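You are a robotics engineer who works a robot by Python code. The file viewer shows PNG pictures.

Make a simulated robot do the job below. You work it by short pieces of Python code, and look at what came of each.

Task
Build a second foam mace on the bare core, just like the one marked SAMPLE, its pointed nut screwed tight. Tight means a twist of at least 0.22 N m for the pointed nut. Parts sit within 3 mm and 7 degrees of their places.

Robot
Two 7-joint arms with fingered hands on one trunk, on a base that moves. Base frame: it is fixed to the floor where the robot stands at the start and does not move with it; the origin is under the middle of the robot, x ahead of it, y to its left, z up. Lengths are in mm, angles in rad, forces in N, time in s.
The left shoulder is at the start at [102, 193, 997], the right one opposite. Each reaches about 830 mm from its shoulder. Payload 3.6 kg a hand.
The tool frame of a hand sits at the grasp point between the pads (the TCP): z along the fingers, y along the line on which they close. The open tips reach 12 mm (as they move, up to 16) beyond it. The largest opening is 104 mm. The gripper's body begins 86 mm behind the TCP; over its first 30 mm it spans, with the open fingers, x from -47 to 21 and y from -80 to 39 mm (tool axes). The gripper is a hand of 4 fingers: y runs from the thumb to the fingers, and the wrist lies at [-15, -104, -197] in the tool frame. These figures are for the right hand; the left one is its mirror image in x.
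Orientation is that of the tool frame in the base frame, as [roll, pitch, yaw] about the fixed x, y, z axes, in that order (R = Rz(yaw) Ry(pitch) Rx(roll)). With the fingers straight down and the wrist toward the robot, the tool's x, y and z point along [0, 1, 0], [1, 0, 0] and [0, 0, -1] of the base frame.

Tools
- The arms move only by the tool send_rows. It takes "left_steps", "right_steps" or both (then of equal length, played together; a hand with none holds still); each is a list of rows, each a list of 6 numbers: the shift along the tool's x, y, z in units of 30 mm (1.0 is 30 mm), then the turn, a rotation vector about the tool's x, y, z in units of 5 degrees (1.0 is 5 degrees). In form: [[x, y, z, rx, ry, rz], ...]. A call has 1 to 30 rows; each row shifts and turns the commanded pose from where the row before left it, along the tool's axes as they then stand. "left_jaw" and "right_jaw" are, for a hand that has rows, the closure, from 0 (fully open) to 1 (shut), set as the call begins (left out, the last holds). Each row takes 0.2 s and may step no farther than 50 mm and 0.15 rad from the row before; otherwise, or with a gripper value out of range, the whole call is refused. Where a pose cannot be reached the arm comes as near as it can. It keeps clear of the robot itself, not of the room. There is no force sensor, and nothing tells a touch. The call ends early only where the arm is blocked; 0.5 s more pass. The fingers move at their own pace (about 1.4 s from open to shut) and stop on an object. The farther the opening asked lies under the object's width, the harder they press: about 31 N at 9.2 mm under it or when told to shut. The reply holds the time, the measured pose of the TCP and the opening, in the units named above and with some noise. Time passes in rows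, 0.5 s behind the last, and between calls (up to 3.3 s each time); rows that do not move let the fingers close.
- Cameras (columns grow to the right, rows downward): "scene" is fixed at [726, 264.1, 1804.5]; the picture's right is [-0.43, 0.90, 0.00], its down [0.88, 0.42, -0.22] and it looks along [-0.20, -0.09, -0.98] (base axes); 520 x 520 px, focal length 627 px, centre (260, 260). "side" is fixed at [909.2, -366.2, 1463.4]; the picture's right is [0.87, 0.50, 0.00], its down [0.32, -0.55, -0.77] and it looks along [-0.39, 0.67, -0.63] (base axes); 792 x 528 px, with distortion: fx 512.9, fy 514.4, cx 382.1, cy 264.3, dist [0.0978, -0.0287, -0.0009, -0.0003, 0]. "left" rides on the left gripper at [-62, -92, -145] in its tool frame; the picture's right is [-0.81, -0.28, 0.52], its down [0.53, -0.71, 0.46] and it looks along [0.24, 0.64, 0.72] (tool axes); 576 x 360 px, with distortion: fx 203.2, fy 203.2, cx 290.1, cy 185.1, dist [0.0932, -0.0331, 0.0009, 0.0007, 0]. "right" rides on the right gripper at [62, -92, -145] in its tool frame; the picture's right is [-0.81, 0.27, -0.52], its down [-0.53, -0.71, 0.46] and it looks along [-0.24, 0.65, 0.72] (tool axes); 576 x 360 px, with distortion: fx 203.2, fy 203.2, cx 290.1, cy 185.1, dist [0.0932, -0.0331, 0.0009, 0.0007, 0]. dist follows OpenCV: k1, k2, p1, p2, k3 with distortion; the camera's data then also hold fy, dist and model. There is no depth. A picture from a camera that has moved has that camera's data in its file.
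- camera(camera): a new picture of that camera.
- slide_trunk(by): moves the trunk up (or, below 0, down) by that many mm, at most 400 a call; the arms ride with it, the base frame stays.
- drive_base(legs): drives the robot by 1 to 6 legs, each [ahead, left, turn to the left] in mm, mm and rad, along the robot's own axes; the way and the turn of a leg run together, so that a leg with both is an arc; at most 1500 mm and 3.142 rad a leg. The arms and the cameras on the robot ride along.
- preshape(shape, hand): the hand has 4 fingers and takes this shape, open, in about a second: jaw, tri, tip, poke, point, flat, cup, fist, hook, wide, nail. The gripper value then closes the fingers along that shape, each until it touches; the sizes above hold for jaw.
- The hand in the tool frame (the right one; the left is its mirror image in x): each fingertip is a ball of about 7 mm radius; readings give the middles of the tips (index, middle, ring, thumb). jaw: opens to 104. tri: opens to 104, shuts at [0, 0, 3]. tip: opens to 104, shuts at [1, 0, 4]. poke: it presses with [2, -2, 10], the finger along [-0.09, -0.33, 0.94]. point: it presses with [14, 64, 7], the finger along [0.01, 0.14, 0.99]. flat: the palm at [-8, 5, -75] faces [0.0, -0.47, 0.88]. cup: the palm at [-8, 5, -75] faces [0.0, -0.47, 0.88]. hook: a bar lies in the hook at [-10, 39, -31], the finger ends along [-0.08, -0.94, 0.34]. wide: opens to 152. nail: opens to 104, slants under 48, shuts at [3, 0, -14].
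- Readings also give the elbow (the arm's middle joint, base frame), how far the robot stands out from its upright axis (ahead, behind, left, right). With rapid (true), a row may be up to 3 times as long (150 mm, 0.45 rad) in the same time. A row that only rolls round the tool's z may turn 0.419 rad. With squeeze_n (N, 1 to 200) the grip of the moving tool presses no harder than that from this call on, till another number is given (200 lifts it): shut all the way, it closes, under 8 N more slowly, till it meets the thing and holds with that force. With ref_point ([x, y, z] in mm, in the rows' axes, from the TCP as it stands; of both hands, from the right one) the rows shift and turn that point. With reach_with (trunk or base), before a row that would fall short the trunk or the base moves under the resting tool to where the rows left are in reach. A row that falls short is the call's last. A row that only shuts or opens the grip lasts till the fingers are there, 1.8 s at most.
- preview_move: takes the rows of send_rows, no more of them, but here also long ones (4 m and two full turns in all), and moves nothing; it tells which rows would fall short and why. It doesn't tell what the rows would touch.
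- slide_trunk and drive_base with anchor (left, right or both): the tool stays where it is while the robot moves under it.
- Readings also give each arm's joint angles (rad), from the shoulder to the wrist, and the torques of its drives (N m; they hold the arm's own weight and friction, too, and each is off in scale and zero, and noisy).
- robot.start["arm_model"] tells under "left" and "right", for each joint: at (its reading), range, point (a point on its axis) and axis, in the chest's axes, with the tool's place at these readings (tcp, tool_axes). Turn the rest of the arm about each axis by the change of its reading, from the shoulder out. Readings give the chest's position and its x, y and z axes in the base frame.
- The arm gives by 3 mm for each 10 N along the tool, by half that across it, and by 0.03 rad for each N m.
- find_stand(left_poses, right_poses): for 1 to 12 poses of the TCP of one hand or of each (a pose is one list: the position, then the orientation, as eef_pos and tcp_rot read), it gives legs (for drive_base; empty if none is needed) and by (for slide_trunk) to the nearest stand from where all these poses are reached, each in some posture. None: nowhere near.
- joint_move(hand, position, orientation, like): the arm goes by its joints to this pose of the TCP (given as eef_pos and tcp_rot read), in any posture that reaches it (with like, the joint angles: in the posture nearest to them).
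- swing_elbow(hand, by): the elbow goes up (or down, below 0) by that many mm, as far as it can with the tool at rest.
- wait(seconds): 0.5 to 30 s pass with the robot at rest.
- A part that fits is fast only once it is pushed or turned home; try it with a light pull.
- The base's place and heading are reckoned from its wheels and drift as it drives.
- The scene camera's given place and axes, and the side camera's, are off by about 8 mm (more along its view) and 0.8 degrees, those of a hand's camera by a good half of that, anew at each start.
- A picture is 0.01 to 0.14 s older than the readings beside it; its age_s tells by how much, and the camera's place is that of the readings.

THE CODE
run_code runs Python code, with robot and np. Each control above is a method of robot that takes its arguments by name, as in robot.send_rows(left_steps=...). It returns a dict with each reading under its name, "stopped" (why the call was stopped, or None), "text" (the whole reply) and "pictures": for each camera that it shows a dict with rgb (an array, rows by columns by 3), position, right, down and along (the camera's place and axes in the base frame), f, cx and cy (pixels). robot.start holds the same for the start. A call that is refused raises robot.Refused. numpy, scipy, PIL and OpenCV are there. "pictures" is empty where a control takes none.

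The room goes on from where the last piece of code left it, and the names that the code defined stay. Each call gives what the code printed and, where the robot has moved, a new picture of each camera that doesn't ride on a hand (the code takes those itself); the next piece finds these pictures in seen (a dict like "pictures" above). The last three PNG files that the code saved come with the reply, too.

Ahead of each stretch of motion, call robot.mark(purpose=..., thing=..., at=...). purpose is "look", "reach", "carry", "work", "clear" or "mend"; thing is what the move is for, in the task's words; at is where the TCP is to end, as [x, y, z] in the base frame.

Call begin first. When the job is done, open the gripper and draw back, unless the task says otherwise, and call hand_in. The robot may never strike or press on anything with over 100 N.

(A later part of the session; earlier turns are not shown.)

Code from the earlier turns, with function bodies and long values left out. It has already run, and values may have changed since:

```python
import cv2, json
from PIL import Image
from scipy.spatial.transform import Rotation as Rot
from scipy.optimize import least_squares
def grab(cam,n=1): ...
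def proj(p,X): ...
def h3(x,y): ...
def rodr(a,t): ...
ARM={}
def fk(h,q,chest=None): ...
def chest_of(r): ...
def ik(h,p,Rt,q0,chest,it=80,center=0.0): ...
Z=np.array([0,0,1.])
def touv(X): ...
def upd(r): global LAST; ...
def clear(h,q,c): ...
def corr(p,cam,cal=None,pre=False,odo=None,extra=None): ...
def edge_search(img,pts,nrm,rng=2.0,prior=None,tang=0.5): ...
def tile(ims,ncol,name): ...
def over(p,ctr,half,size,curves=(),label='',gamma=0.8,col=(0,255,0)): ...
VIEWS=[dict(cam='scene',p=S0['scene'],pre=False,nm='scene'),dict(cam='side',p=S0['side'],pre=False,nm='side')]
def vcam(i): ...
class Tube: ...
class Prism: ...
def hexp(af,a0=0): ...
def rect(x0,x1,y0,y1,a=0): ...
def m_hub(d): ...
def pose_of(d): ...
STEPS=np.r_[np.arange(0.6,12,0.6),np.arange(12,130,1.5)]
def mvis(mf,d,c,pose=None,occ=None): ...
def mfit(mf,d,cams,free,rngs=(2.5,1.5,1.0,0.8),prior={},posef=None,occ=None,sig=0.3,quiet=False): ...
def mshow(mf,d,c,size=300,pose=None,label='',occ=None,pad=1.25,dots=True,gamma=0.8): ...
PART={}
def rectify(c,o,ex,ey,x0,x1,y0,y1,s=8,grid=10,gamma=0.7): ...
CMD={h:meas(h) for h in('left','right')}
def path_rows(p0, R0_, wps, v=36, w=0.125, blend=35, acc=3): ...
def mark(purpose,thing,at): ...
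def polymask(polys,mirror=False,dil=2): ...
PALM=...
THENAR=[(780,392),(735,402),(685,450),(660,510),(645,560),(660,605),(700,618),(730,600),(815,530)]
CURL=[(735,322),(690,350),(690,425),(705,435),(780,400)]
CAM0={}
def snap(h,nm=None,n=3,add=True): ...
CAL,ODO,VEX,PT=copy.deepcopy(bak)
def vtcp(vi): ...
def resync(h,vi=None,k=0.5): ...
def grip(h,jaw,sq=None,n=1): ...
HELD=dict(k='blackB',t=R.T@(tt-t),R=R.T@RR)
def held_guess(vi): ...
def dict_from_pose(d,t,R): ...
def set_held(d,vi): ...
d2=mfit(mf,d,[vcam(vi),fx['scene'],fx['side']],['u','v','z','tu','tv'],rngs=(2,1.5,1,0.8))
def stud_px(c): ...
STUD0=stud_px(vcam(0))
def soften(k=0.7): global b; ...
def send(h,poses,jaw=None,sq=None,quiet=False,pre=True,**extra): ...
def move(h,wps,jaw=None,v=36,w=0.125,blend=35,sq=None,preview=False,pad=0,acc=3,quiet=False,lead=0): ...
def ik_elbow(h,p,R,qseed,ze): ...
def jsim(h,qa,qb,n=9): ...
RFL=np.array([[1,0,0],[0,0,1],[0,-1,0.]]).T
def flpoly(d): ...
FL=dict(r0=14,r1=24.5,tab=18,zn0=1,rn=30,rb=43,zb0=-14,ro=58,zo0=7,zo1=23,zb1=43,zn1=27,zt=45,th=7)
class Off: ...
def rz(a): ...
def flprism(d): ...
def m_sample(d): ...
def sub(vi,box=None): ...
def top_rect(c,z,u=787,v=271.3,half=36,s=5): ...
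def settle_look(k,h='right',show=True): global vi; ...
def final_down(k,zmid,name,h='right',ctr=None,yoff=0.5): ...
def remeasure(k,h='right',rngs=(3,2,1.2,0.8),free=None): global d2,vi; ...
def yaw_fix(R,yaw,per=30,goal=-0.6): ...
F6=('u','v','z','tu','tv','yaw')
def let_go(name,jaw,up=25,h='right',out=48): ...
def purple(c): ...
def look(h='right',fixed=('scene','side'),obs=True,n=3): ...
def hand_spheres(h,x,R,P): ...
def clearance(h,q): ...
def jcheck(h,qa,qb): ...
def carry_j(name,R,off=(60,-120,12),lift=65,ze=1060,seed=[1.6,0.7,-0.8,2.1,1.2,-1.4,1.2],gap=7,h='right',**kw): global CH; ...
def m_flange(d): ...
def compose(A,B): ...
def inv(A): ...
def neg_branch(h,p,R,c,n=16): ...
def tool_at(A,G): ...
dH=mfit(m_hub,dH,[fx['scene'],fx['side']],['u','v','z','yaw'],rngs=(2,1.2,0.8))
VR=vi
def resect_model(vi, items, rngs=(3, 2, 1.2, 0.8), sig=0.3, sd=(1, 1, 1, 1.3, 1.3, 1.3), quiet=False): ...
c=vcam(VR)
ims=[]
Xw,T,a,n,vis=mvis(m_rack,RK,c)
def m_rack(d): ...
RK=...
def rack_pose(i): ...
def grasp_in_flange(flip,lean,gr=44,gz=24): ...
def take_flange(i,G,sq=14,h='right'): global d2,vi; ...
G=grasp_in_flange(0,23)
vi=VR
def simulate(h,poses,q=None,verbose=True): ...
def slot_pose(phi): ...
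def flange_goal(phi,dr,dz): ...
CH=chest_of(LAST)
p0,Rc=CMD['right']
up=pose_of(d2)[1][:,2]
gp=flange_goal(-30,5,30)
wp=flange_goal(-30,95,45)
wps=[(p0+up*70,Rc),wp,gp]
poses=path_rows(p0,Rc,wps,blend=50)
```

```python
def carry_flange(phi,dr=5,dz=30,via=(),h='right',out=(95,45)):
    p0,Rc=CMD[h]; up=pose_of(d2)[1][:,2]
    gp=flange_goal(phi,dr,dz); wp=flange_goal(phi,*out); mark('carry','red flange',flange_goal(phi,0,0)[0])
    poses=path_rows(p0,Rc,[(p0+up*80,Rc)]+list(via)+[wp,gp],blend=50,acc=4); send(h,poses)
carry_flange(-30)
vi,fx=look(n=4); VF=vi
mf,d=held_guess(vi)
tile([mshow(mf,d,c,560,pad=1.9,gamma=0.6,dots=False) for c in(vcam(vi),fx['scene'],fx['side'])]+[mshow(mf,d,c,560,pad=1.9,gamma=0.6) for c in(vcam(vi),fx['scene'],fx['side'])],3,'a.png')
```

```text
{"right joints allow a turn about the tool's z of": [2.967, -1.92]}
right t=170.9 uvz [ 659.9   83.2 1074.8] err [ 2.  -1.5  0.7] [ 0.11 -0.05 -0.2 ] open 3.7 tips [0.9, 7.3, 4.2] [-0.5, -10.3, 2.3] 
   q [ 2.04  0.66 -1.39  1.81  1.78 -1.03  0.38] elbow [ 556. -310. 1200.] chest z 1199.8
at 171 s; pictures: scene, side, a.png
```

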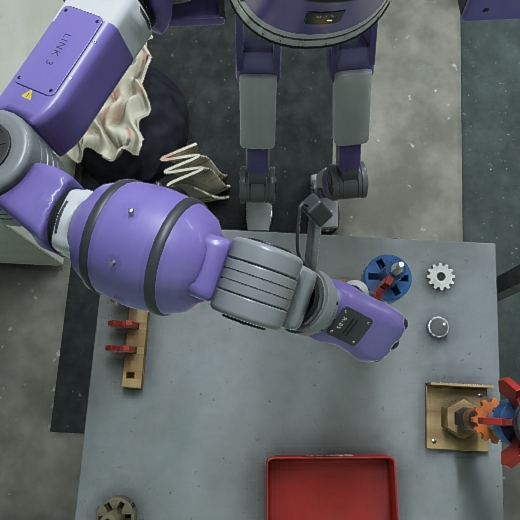

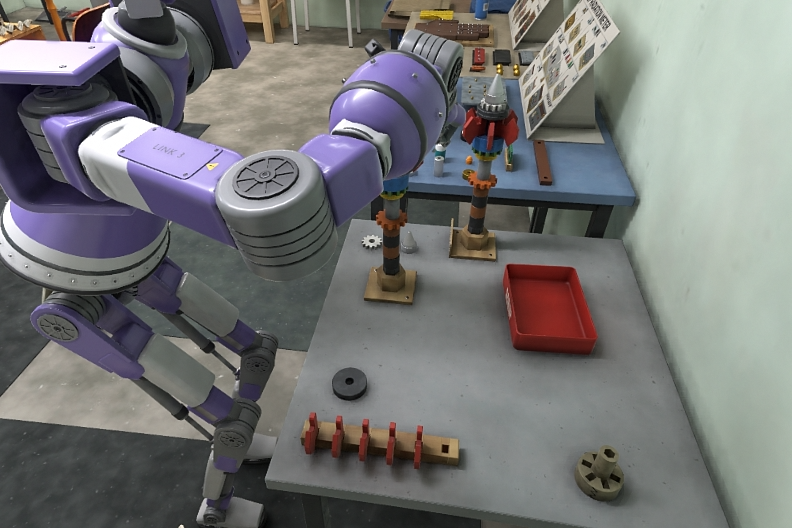

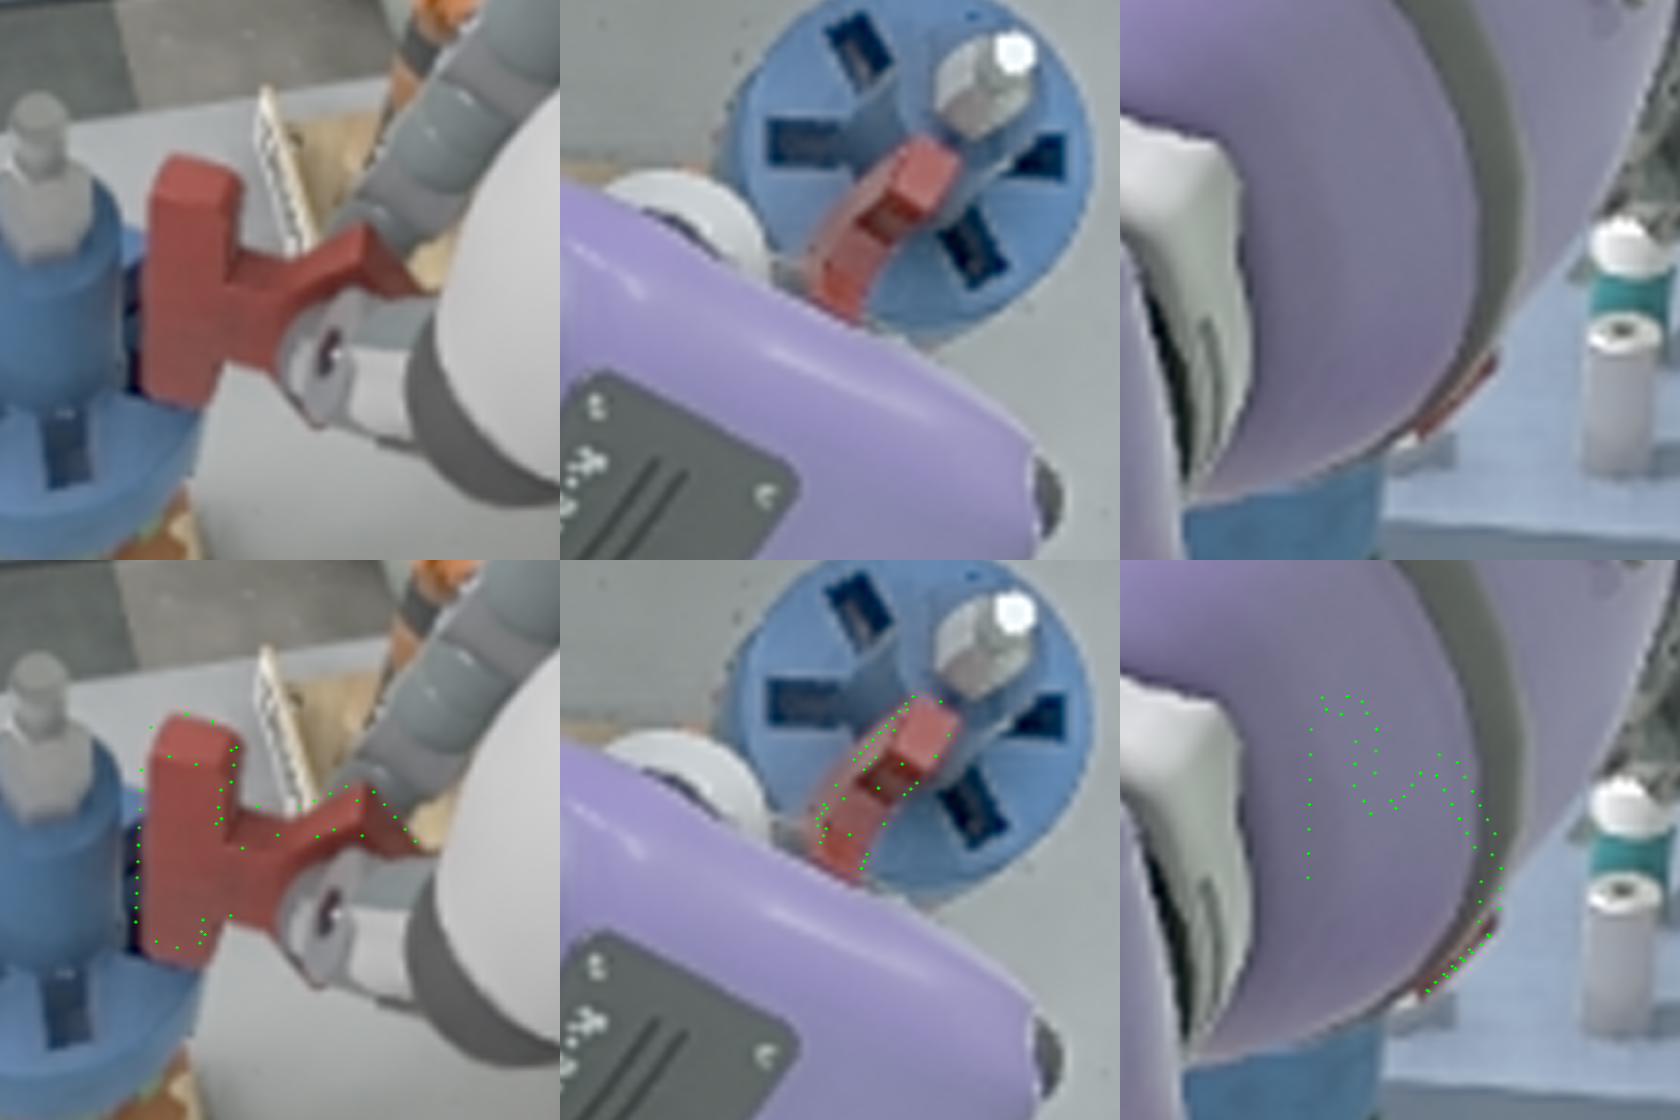

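```python
def redmask(c,dil=1):
    im=c['rgb']; m=(im[...,0]>1.45*im[...,1]+6)&(im[...,0]>1.3*im[...,2]+4)&(im[...,1]<1.35*im[...,2]+10)
    return cv2.dilate(m.astype(np.uint8),np.ones((2*dil+1,2*dil+1),np.uint8))>0
def m_hubrod(d):
    return m_hub(d)[0:1]+m_hub(d)[2:]+[Off(Prism(hexp(11.85),0,11.5,ne=0,nv=4),[0,0,0]),Tube(11.5,17.5,6.3,Rtop=4.3,ends=(0,0),ns=0),Tube(17.5,30.5,3.9,ends=(0,0),ns=4),Tube(30.5,31.7,3.9,Rtop=3.2,ends=(0,1),n=12,ns=0)]
def with_mask(c,*ms):
    m=c.get('mask'); m=np.zeros(c['rgb'].shape[:2],bool) if m is None else m
    for x in ms: m=m|x
    return dict(c,mask=m)
def resect_hub(vi,dd=None,sd=(1.2,1.2,1.2,1.0,1.0,1.0),rngs=(3,2,1.2,0.8)):
    v=VIEWS[vi]; m0=v['p']['mask']; v['p']['mask']=m0|redmask(v['p'],2)
    resect_model(vi,[(m_hubrod,dd or dH)],sd=sd,rngs=rngs); v['p']['mask']=m0
resect_hub(vi)
dHs=mfit(m_hubrod,dH,[with_mask(fx['scene'],redmask(fx['scene'],2))],['u','v','yaw'],rngs=(1.2,0.8))
mf,d=held_guess(vi)
d['tab']=22
d2=mfit(m_flange,d,[vcam(vi),fx['scene']],['u','v','z','tu','tv','yaw','tab','r0','r1','zn0','zn1','rn','zt','th'],rngs=(2,1.5,1,0.8),prior=dict(r1=0.3,zn1=0.5,th=0.2,tu=2,tv=2))
t,R=pose_of(d2); c=vcam(vi)
a=rectify(c,t-R[:,1]*d2['th']/2,R[:,0],R[:,2],5,60,-30,55,11,5,0.7)
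tile([a,mshow(m_flange,d2,c,700,pad=1.3,gamma=0.6),mshow(m_hubrod,dH,with_mask(c,redmask(c,2)),700,pad=1.2,gamma=0.6)],3,'a.png')
tile([mshow(m_flange,d2,fx['scene'],700,pad=1.5,gamma=0.6)],1,'b.png')
```

```text
resect [-0.74 -0.05  0.72  0.23  0.13 -0.15] 151
u=614.31(0.06) v=111.07(0.05) yaw=29.00(0.28) n [167] cost 0.49
u=617.37(0.24) v=105.30(0.25) z=1046.18(0.48) tu=-2.67(0.35) tv=0.44(0.22) yaw=-31.39(0.61) tab=18.07(0.85) r0=12.87(0.20) r1=24.72(0.19) zn0=1.36(0.76) zn1=24.86(0.39) rn=33.06(0.36) zt=43.87(0.57) th=7.39(0.12) n [46, 36] cost 0.50
at 171 s; pictures: b.png
```

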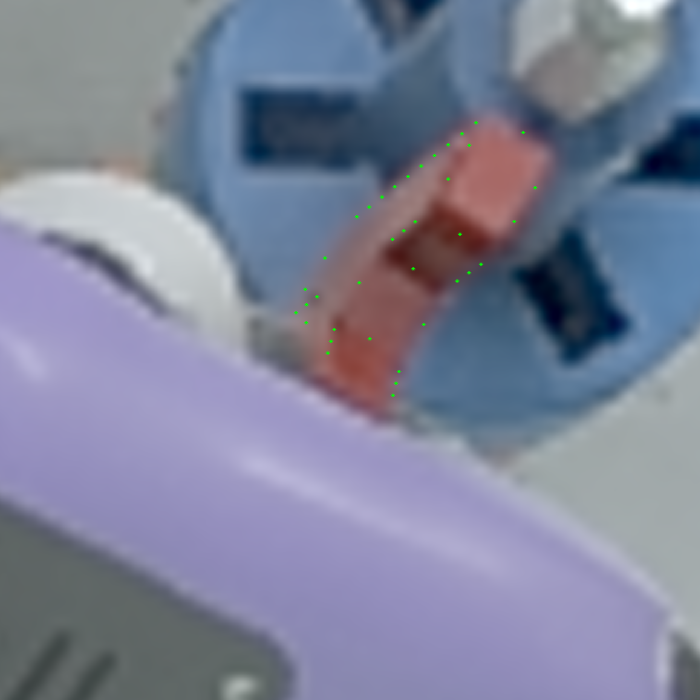

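View /workdir/runs/start0/a.png

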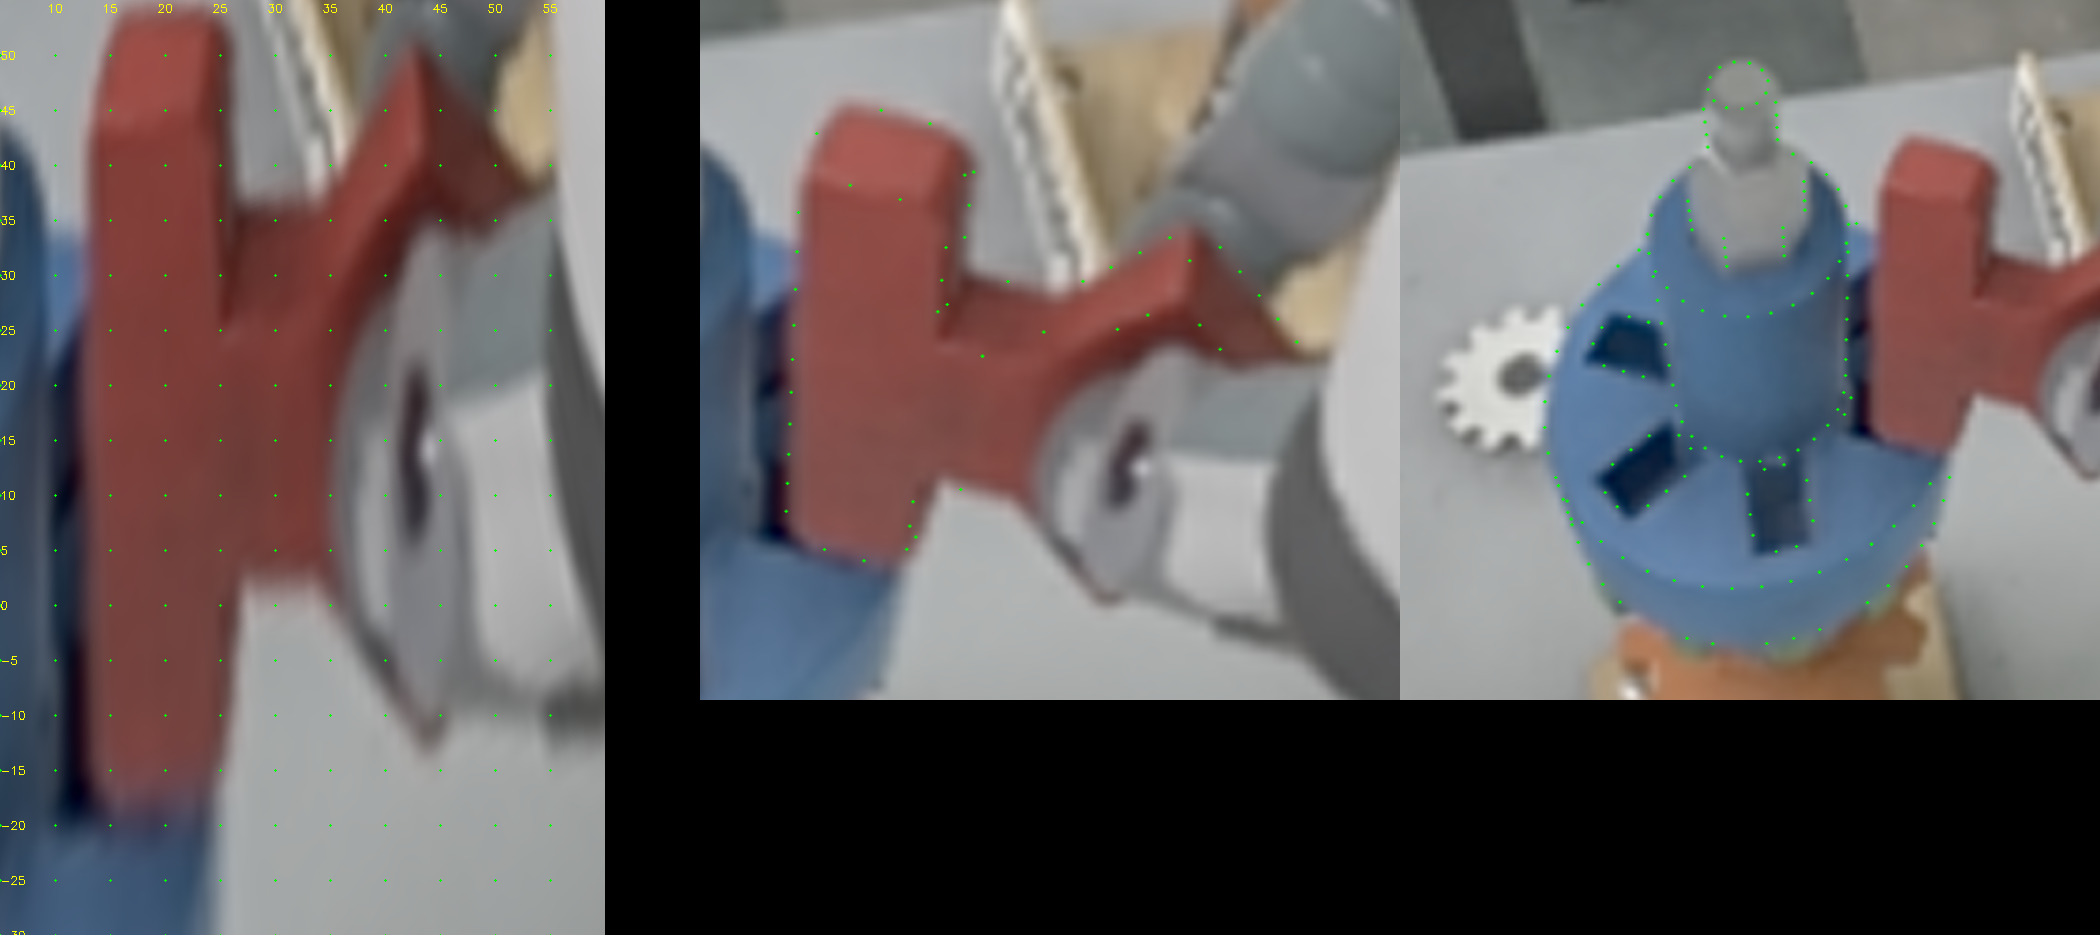

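```python
def flpoly(d):
    m=13.1; c=d['ch']; up=[(d['r0'],d['Ht']-c),(d['r0']+c,d['Ht']),(d['r1']-c,d['Ht']),(d['r1'],d['Ht']-c),(d['r1'],d['Hn']),(d['rn'],d['Hn']),(d['rb'],d['Hb']),(d['ro'],d['Ho'])]
    return [(r,m+z) for r,z in up]+[(r,m-z) for r,z in up[::-1]]
FNE=[0,4,0,8,3,8,9,6,9,8,3,8,0,4,0,26]
def flprism(d): return Prism(flpoly(d),-d['th']/2,d['th']/2,ne=FNE,nv=2,R=RFL)
FL=dict(r0=13.2,r1=24.7,ch=1.3,Ht=31.2,Hn=11.7,rn=33.1,rb=43.1,Hb=27.4,ro=57.6,Ho=9.2,th=7.25)
def handmask(h,tips):
    m=polymask([PALM,THENAR,CURL],h=='left',2 if h=='right' else 3).astype(np.uint8); c=corr(CAM0[h],h)
    mir=lambda q:(np.array([2*290.1-4-q[0],q[1]]) if h=='left' else q)
    narrow=tips[0][1]-tips[3][1]<25
    a=proj(c,tips[3]+([-1.5,-2.5,2] if narrow else [0,0,2]))[0]; b=mir(h3(680,575)); cv2.line(m,tuple(a.round().astype(int)),tuple(b.round().astype(int)),1,23 if narrow else 27)
    return m>0
for j in(VF,VF-1): VIEWS[j]['p']['mask']=handmask('right',VIEWS[j]['p']['tips'])
d=dict(FL,**{k:d2[k] for k in F6}); d['h']=18.1
dm=mfit(m_flange,d,[vcam(VF),fx['scene']],list(F6)+['r0','r1','Ht','Hn','rn','Hb','th'],rngs=(1.5,1,0.8),prior=dict(r1=0.3,th=0.2,tu=2,tv=2,Hb=0.5))
for k in FL: FL[k]=dm[k]
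RK.update(FL); PART['flange']=[m_flange,dm]; d2=dm; set_held(d2,VF)
def tab_off(d,phi,verbose=True):
    A=compose(inv(slot_pose(phi)),pose_of(d)); c=A[0]+A[1]@np.array([(d['r0']+d['r1'])/2,0,13.1-d['Ht']]); c[0]-=(dH['s0']+dH['s1'])/2
    rv=np.degrees(Rot.from_matrix(A[1]).as_rotvec())
    if verbose: print('tab bottom r,t,z',c.round(2),'tilt about r,t,z',rv.round(2))
    return c,rv
dH.update(u=614.2,v=111.1,yaw=28.95); resect_hub(VF)
d2=mfit(m_flange,d2,[vcam(VF),fx['scene']],F6,rngs=(1,0.8)); set_held(d2,VF); tab_off(d2,-30)
t,R=vtcp(VF); A=inv(pose_of(d2)); print('tips in flange',[(A[0]+A[1]@(t+R@x)).round(1) for x in VIEWS[VF]['p']['tips'][[0,3]]])
tile([mshow(m_flange,d2,c,700,pad=1.3,gamma=0.6) for c in(vcam(VF),fx['scene'])],2,'a.png')
```

```text
u=617.77(0.16) v=105.05(0.14) z=1046.02(0.22) tu=-3.24(0.23) tv=-0.11(0.13) yaw=-31.59(0.36) r0=12.50(0.15) r1=24.76(0.14) Ht=30.81(0.28) Hn=11.63(0.25) rn=33.01(0.28) Hb=27.37(0.32) th=7.38(0.09) n [109, 89] cost 0.50
in hand [29.99 -4.15 42.52] was [32.09 -2.39 42.94]
  resect [-0.49 -0.06  0.76  0.23  0.16 -0.17] 150
u=617.97(0.08) v=104.85(0.11) z=1046.25(0.18) tu=-3.19(0.15) tv=-0.20(0.12) yaw=-31.49(0.27) n [109, 88] cost 0.54
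in hand [30.05 -4.31 42.31] was [29.99 -4.15 42.52]
tab bottom r,t,z [ 6.34 -4.41 12.17] tilt about r,t,z [-2.73 -1.89 -0.44]
tips in flange [array([43. ,  8.6, 22.7]), array([44. , -9.1, 23.4])]
at 171 s; pictures: a.png
```

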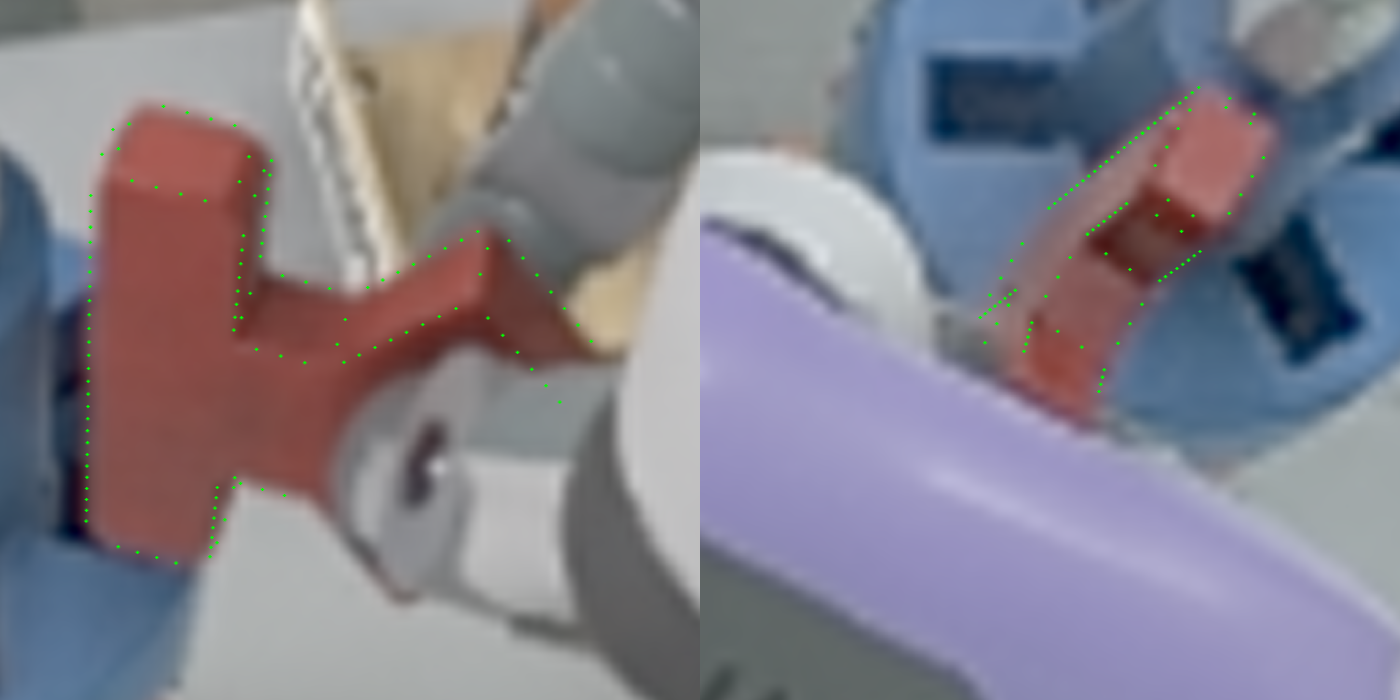

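```python
FL.update(r0=13.0,r1=24.4,th=7.25,Ht=31.0); RK.update(FL); d2.update(FL); PART['flange'][1].update(FL)
def tabgoal(phi,r,t,z,tilt=(0,0,0)):
    Rr=Rot.from_rotvec(np.radians(tilt)).as_matrix(); c=np.array([(FL['r0']+FL['r1'])/2,0,13.1-FL['Ht']])
    A=(np.array([(dH['s0']+dH['s1'])/2+r,t,z])-Rr@c,Rr); return compose(compose(slot_pose(phi),A),inv((HELD['t'],HELD['R'])))
def fcheck(phi,cams=('scene',),n=4,rngs=(2,1.3,0.8),show=True,prior=None,hubmove=False):
    global vi,fx,d2,TO,TR,dH
    vi,fx=look(fixed=cams,n=n); VEX[vi]=VEX.get(vi-1,np.zeros(6)).copy()
    s=stud_px(fx['scene']) if 'scene' in fx else None; print('stud',None if s is None else (s-STUD0).round(2))
    resect_hub(vi); mf,d=held_guess(vi); d.update(FL)
    cs=[vcam(vi)]+[fx[c] for c in cams]
    d2=mfit(m_flange,d,cs,F6,rngs=rngs,prior=prior or dict(tu=1.5,tv=1.5,yaw=1.5,z=1.5),occ=hub_occ); set_held(d2,vi); TO,TR=tab_off(d2,phi); resync('right',vi,1.0)
    if show:
        ims=[]
        for c in cs:
            Xw,T,a,n_,vis=mvis(m_flange,d2,c,occ=hub_occ); _,_,a2,_,v2=mvis(m_hubrod,dH,with_mask(c,redmask(c,0))); ctr=proj(c,compose(slot_pose(phi),(np.array([24,0,18.]),np.eye(3)))[0])[0]
            ims.append(over(c,ctr,36*c['f']/np.linalg.norm(c['position']-pose_of(d2)[0])*1.15,620,[a[vis],a2[v2]],gamma=0.6,col=[(0,255,0),(255,255,0)]))
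        tile(ims,3,'a.png')
PLACED={}
def hub_occ(Xw,c):
    t,R=pose_of(dH); X=(Xw-t)@R; cam=(c['position']-t)@R; dd=cam-X; dd/=np.linalg.norm(dd,axis=1,keepdims=True); Q=X[:,None]+dd[:,None]*STEPS[None,:,None]
    hid=Tube(-dH['h'],-dH['hs'],dH['Ro']).inside(Q).any(1)|Tube(-dH['hs'],0,dH['Rs']).inside(Q).any(1)|Tube(0,31,6).inside(Q).any(1)
    for ph in PLACED:
        A=compose(inv((t,R)),slot_pose(ph)); hid|=Off(flprism(FL),A[0],A[1]).inside(Q).any(1)
    return hid
d2=mfit(m_flange,d2,[vcam(VF),fx['scene']],F6,rngs=(1,0.8)); set_held(d2,VF); tab_off(d2,-30)
resync('right',VF,1.0)
mark('carry','red flange',tabgoal(-30,0,0,-18)[0])
move('right',[tabgoal(-30,0.3,0,3.5)],v=6,w=0.03,acc=2)
fcheck(-30)
```

```text
u=617.39(0.09) v=104.90(0.11) z=1046.54(0.18) tu=-2.74(0.15) tv=0.42(0.12) yaw=-30.78(0.27) n [106, 87] cost 0.53
in hand [30.62 -4.6  42.24] was [30.05 -4.31 42.31]
tab bottom r,t,z [ 5.67 -4.43 12.01] tilt about r,t,z [-2.66 -1.11  0.26]
{"right joints allow a turn about the tool's z of": [3.142, -1.92]}
right t=172.0 uvz [ 655.    87.5 1065. ] err [ 0.8 -0.5  0.3] [-0.28  0.17  0.27] open 3.4 tips [0.9, 7.3, 4.2] [-0.4, -10.3, 2.5] 
   q [ 2.    0.67 -1.39  1.84  1.76 -0.98  0.38] elbow [ 553. -314. 1191.] chest z 1199.8
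stud [ 0.09 -0.07]
  resect [ 0.51  0.1   1.07  0.25  0.37 -0.29] 137
u=614.90(0.09) v=111.07(0.10) z=1039.47(0.18) tu=-0.17(0.15) tv=0.39(0.13) yaw=-31.57(0.27) n [104, 93] cost 0.64
in hand [31.22 -4.24 42.02] was [30.62 -4.6  42.24]
tab bottom r,t,z [-0.05 -0.02  4.49] tilt about r,t,z [-0.45  0.18 -0.52]
at 172 s; pictures: scene, side, a.png
```

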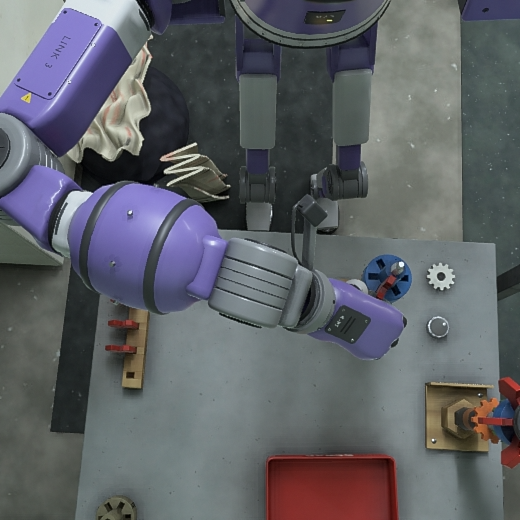

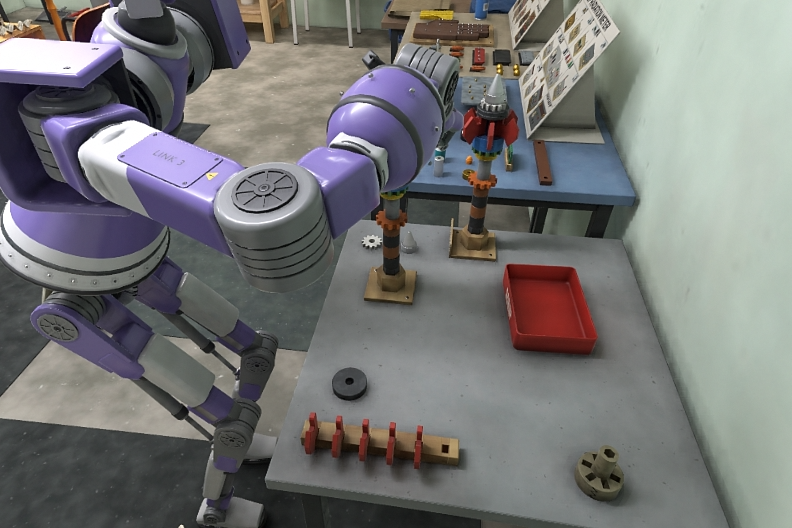

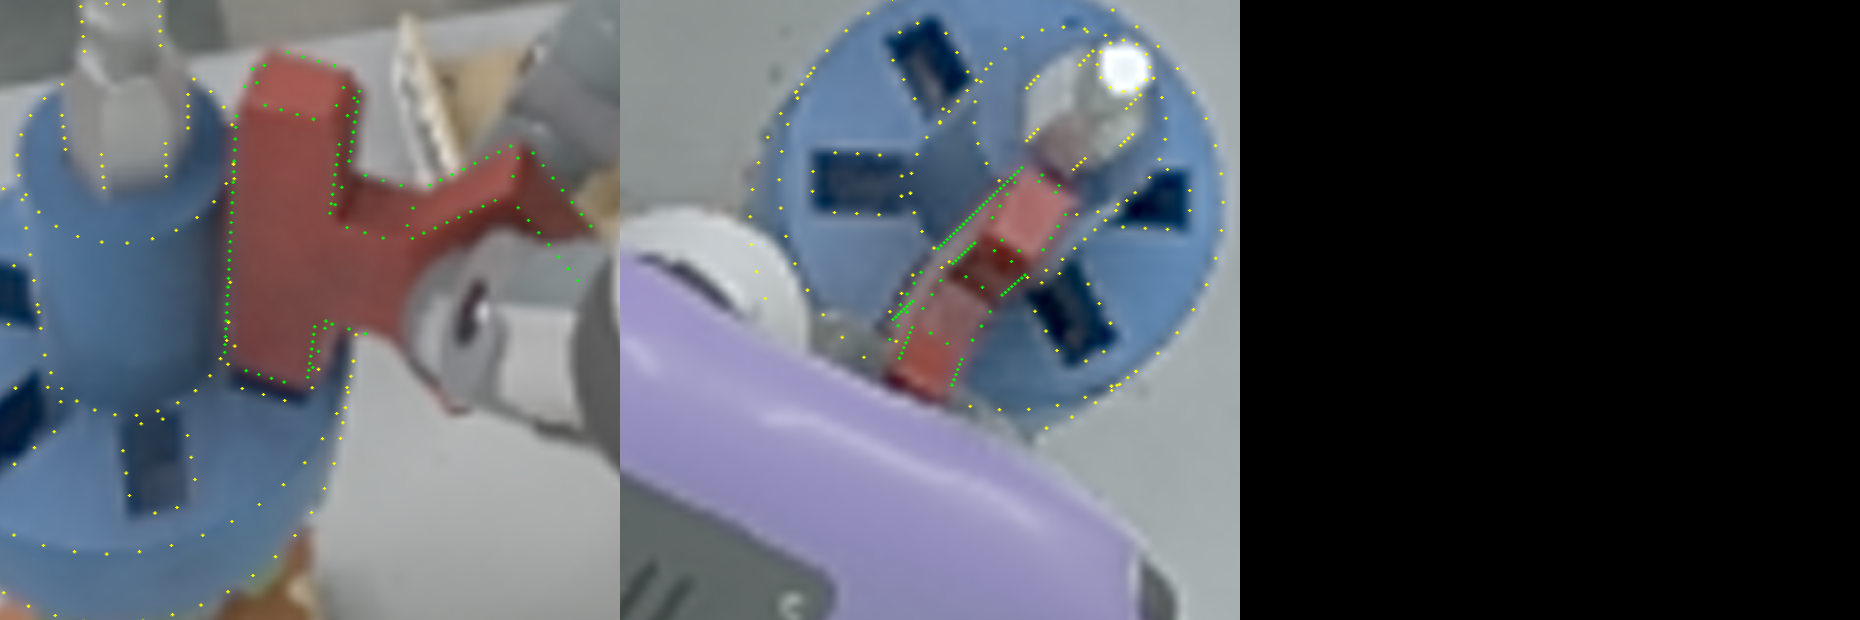

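```python
move('right',[tabgoal(-30,0,0,-4.5)],v=3.5,w=0.03,acc=1)
fcheck(-30,rngs=(3,2,1.3,0.8),prior=dict(tu=4,tv=4,yaw=3,z=5))
```

```text
{"right joints allow a turn about the tool's z of": [3.142, -1.92]}
right t=173.1 uvz [ 654.7   86.7 1056. ] err [ 0.4 -1.5 -0.4] [ 0.17  0.07 -0.11] open 3.4 tips [0.9, 7.3, 4.2] [-0.4, -10.3, 2.5] 
   q [ 1.98  0.68 -1.39  1.85  1.75 -0.96  0.36] elbow [ 553. -319. 1183.] chest z 1199.8
stud [-0.02  0.  ]
  resect [-1.43 -0.55  1.11  0.24  0.07 -0.21] 141
u=613.61(0.09) v=111.44(0.13) z=1031.09(0.21) tu=1.04(0.24) tv=0.54(0.15) yaw=-30.83(0.28) n [92, 79] cost 0.59
in hand [31.7  -4.16 41.89] was [31.22 -4.24 42.02]
tab bottom r,t,z [-1.57  0.17 -4.13] tilt about r,t,z [0.51 0.94 0.22]
at 173 s; pictures: scene, side, a.png
```

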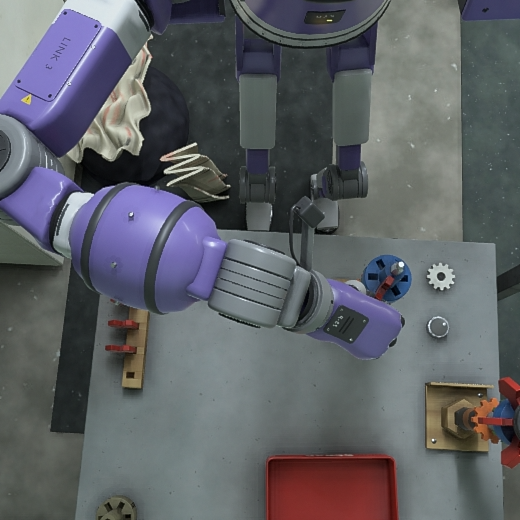

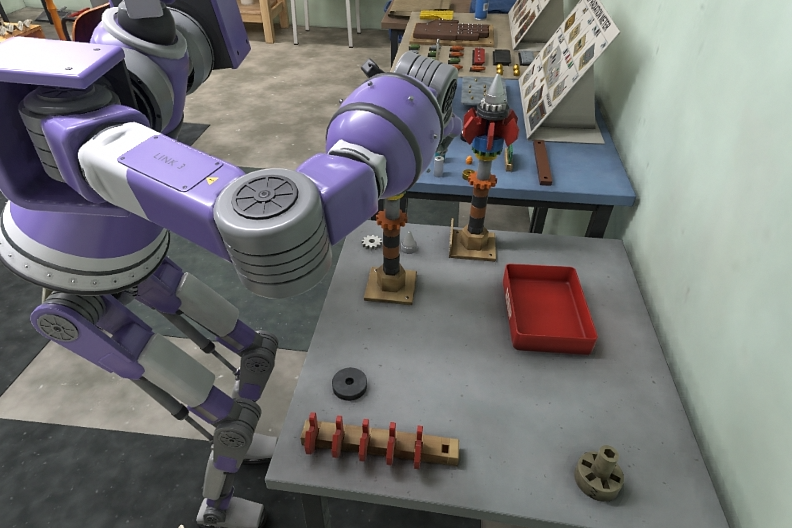

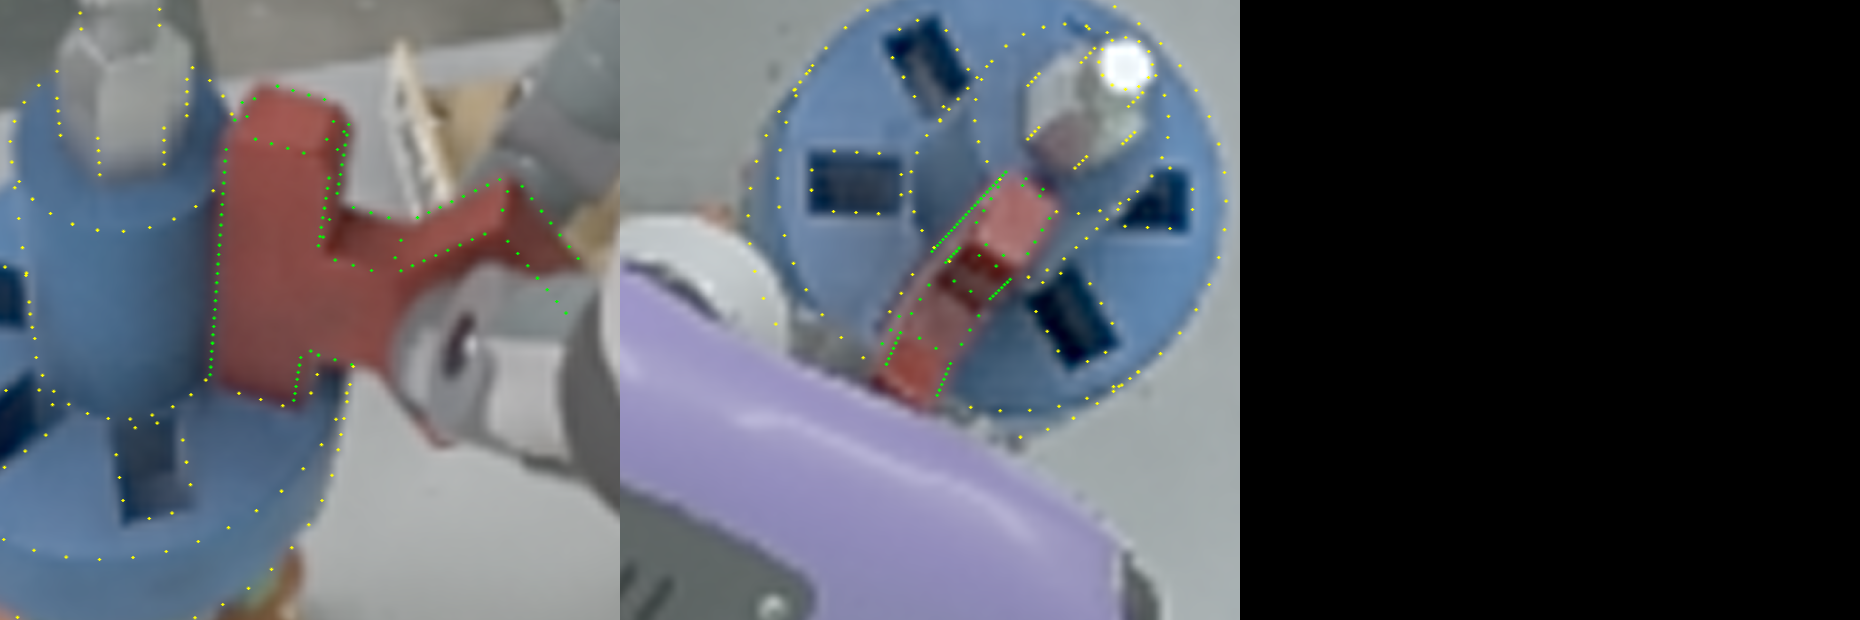

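```python
def push_home(phi,z=-18.6,k=0.5):
    p0,R=CMD['right']; Rs=slot_pose(phi)[1]; e=Rs@np.array([-k*TO[0],-k*TO[1],0]); dz=Rs[:,2]*(z-TO[2])
    mark('work','red flange',p0+e+dz); move('right',[(p0+e+dz*0.3,R),(p0+e+dz,R)],v=5,blend=2,acc=1)
push_home(-30)
fcheck(-30,rngs=(3,2,1.3,0.8),prior=dict(tu=4,tv=4,yaw=3,z=5))
```

```text
{"right joints allow a turn about the tool's z of": [3.142, -1.92]}
right t=173.9 uvz [ 656.4   87.2 1042.2] err [ 2.4 -0.5  0. ] [0.02 0.03 0.08] open 3.4 tips [0.9, 7.3, 4.2] [1.4, -10.1, 3.9] 
   q [ 1.95  0.68 -1.4   1.85  1.73 -0.94  0.35] elbow [ 553. -320. 1177.] chest z 1199.8
stud [ 0.15 -0.09]
  resect [ 0.12 -0.18  1.39  0.2   0.23 -0.26] 148
u=613.91(0.19) v=111.31(0.24) z=1017.23(0.24) tu=1.27(0.29) tv=2.41(0.25) yaw=-30.87(0.35) n [80, 41] cost 0.62
in hand [32.84 -4.5  40.84] was [31.7  -4.16 41.89]
tab bottom r,t,z [ -1.79  -0.07 -18.53] tilt about r,t,z [-0.25  2.66  0.2 ]
at 174 s; pictures: scene, side, a.png
```

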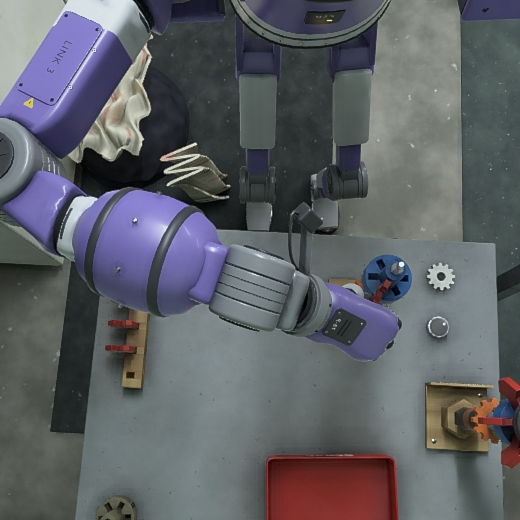

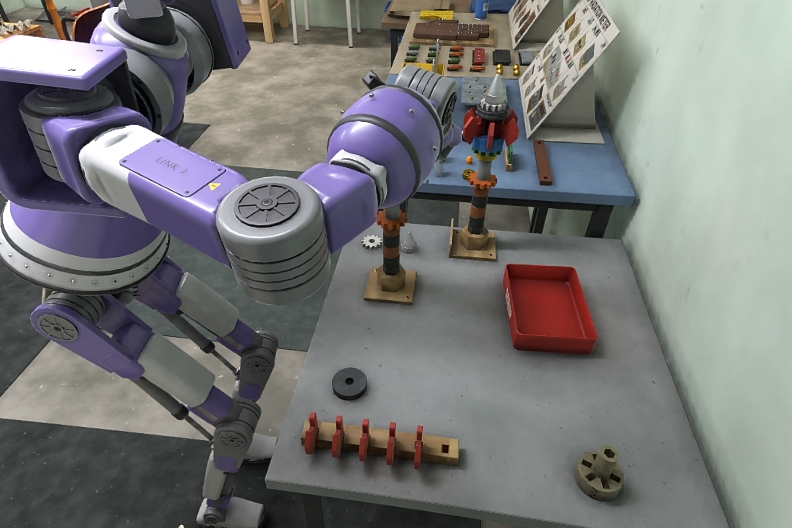

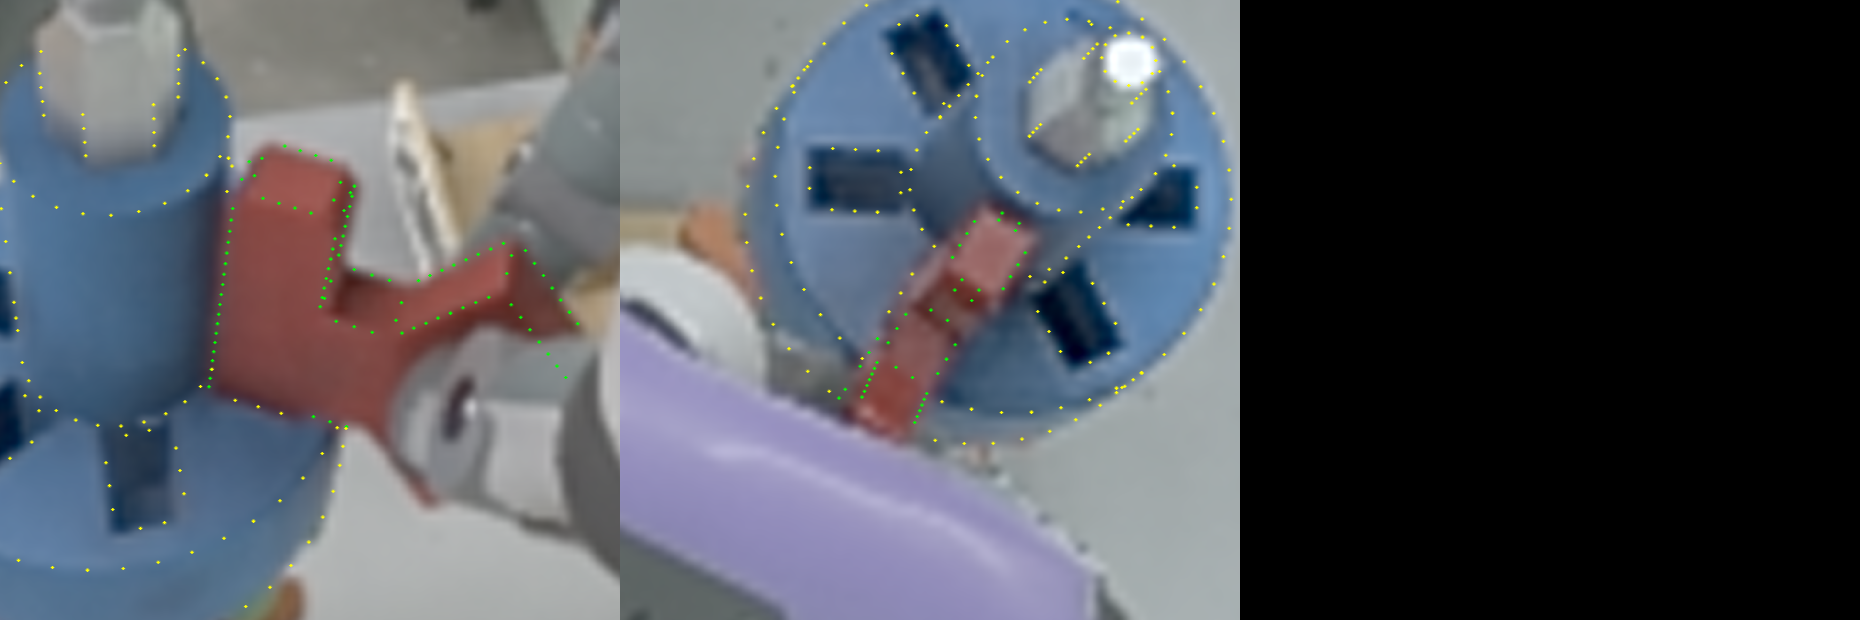

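```python
def leave_flange(phi,jaw=0.80,h='right'):
    p0,R=CMD[h]; Rs=slot_pose(phi)[1]; away=[(p0+Rs@np.array([14,0,26.]),R),(p0+Rs@np.array([60,0,45.]),R)]
    mark('clear','red flange',away[-1][0]); grip(h,jaw); PLACED[phi]=1
    return away
def reach_flange(i,G,via,h='right',hover=28):
    global vi
    pg,Rg=compose(rack_pose(i),G); mark('reach','red flange',pg); p0,Rc=CMD[h]
    poses=path_rows(p0,Rc,list(via)+[(pg+Z*85,Rg),(pg+Z*hover,Rg)],blend=40,acc=4); simulate(h,poses); send(h,poses)
    p=snap(h); vi=len(VIEWS)-1; resect_model(vi,[(m_rack,RK)])
    c=vcam(vi); Xw,T,a,n,vis=mvis(m_rack,RK,c); Image.fromarray(over(c,np.array([270,260.]),70,700,[a[vis]],gamma=0.7)).save('b.png')
def survey(n=6,show=True):
    global fx,dH,dHn
    fx={c:corr(grab(c,n),c) for c in('scene','side')}
    for c in fx.values(): c['mask']=purple(c)
    s=stud_px(fx['scene']); print('stud',None if s is None else (s-STUD0).round(2))
    cs=[with_mask(c,redmask(c,1)) for c in fx.values()]
    dHn=mfit(m_hubrod,dH,cs,['u','v','z','yaw'],rngs=(1.5,1,0.8),prior=dict(z=0.3)); out={}
    for ph in PLACED:
        d=dict_from_pose(FL,*compose(slot_pose(ph),(np.array([0.3,0,-0.3]),rodr([0,1,0],np.radians(1.5))))); others=dict(PLACED); PLACED.pop(ph) if False else None
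        def occ(Xw,c,ph=ph):
            global PLACED
            keep=PLACED; PLACED={k:1 for k in keep if k!=ph}; r=hub_occ(Xw,c); PLACED=keep; return r
        d=mfit(m_flange,d,list(fx.values()),F6,rngs=(2,1.2,0.8),occ=occ,prior=dict(u=1,v=1,tu=2,tv=2,yaw=2),quiet=True); out[ph]=(d,occ); print(ph,end=' '); tab_off(d,ph)
    if show:
        ims=[]
        for c in fx.values():
            cur=[mvis(m_flange,d,c,occ=o) for d,o in out.values()]; ctr=proj(c,pose_of(dH)[0]-Z*25)[0]
            ims.append(over(c,ctr,62*c['f']/np.linalg.norm(c['position']-pose_of(dH)[0])*1.1,750,[x[2][x[4]] for x in cur],gamma=0.65))
        tile(ims,2,'a.png')
    return out
G=grasp_in_flange(0,14)
via=leave_flange(-30)
reach_flange(4,G,via)
survey();
```

```text
right t=175.4 uvz [ 656.3   87.2 1041.9] err [ 1.9 -0.9  0.6] [-0.13 -0.    0.15] open 21.0 tips [0.1, 16.3, 4.3] [0.1, -18.2, 2.7] 
   q [ 1.95  0.68 -1.4   1.85  1.73 -0.94  0.35] elbow [ 553. -320. 1177.] chest z 1199.8
end q [ 1.53  1.41 -1.64  1.82  0.96 -0.38  0.97] elbow [ 369. -461. 1152.] min margin 0.51 err 0.0 torso 503 clear [-13. 117.  44.]
{"right joints allow a turn about the tool's z of": [2.793, 0.0]}
right t=179.7 uvz [ 701.5 -287.   819.4] err [ 3.  -0.3  2.5] [-0.14 -0.03  0.29] open 21.0 tips [0.1, 16.3, 4.3] [0.1, -18.2, 2.7] 
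   q [ 1.47  1.41 -1.57  1.82  0.99 -0.4   0.93] elbow [ 369. -459. 1150.] chest z 1199.9
  resect [-0.52  1.22  0.94 -0.22 -0.21  0.84] 265
stud [ 0.14 -0.18]
u=614.09(0.05) v=111.19(0.06) z=1062.09(0.10) yaw=27.98(0.24) n [178, 141] cost 0.57
-30 tab bottom r,t,z [ -1.37  -0.59 -18.  ] tilt about r,t,z [-0.56  1.95 -0.47]
at 180 s; pictures: scene, side, b.png, a.png
```

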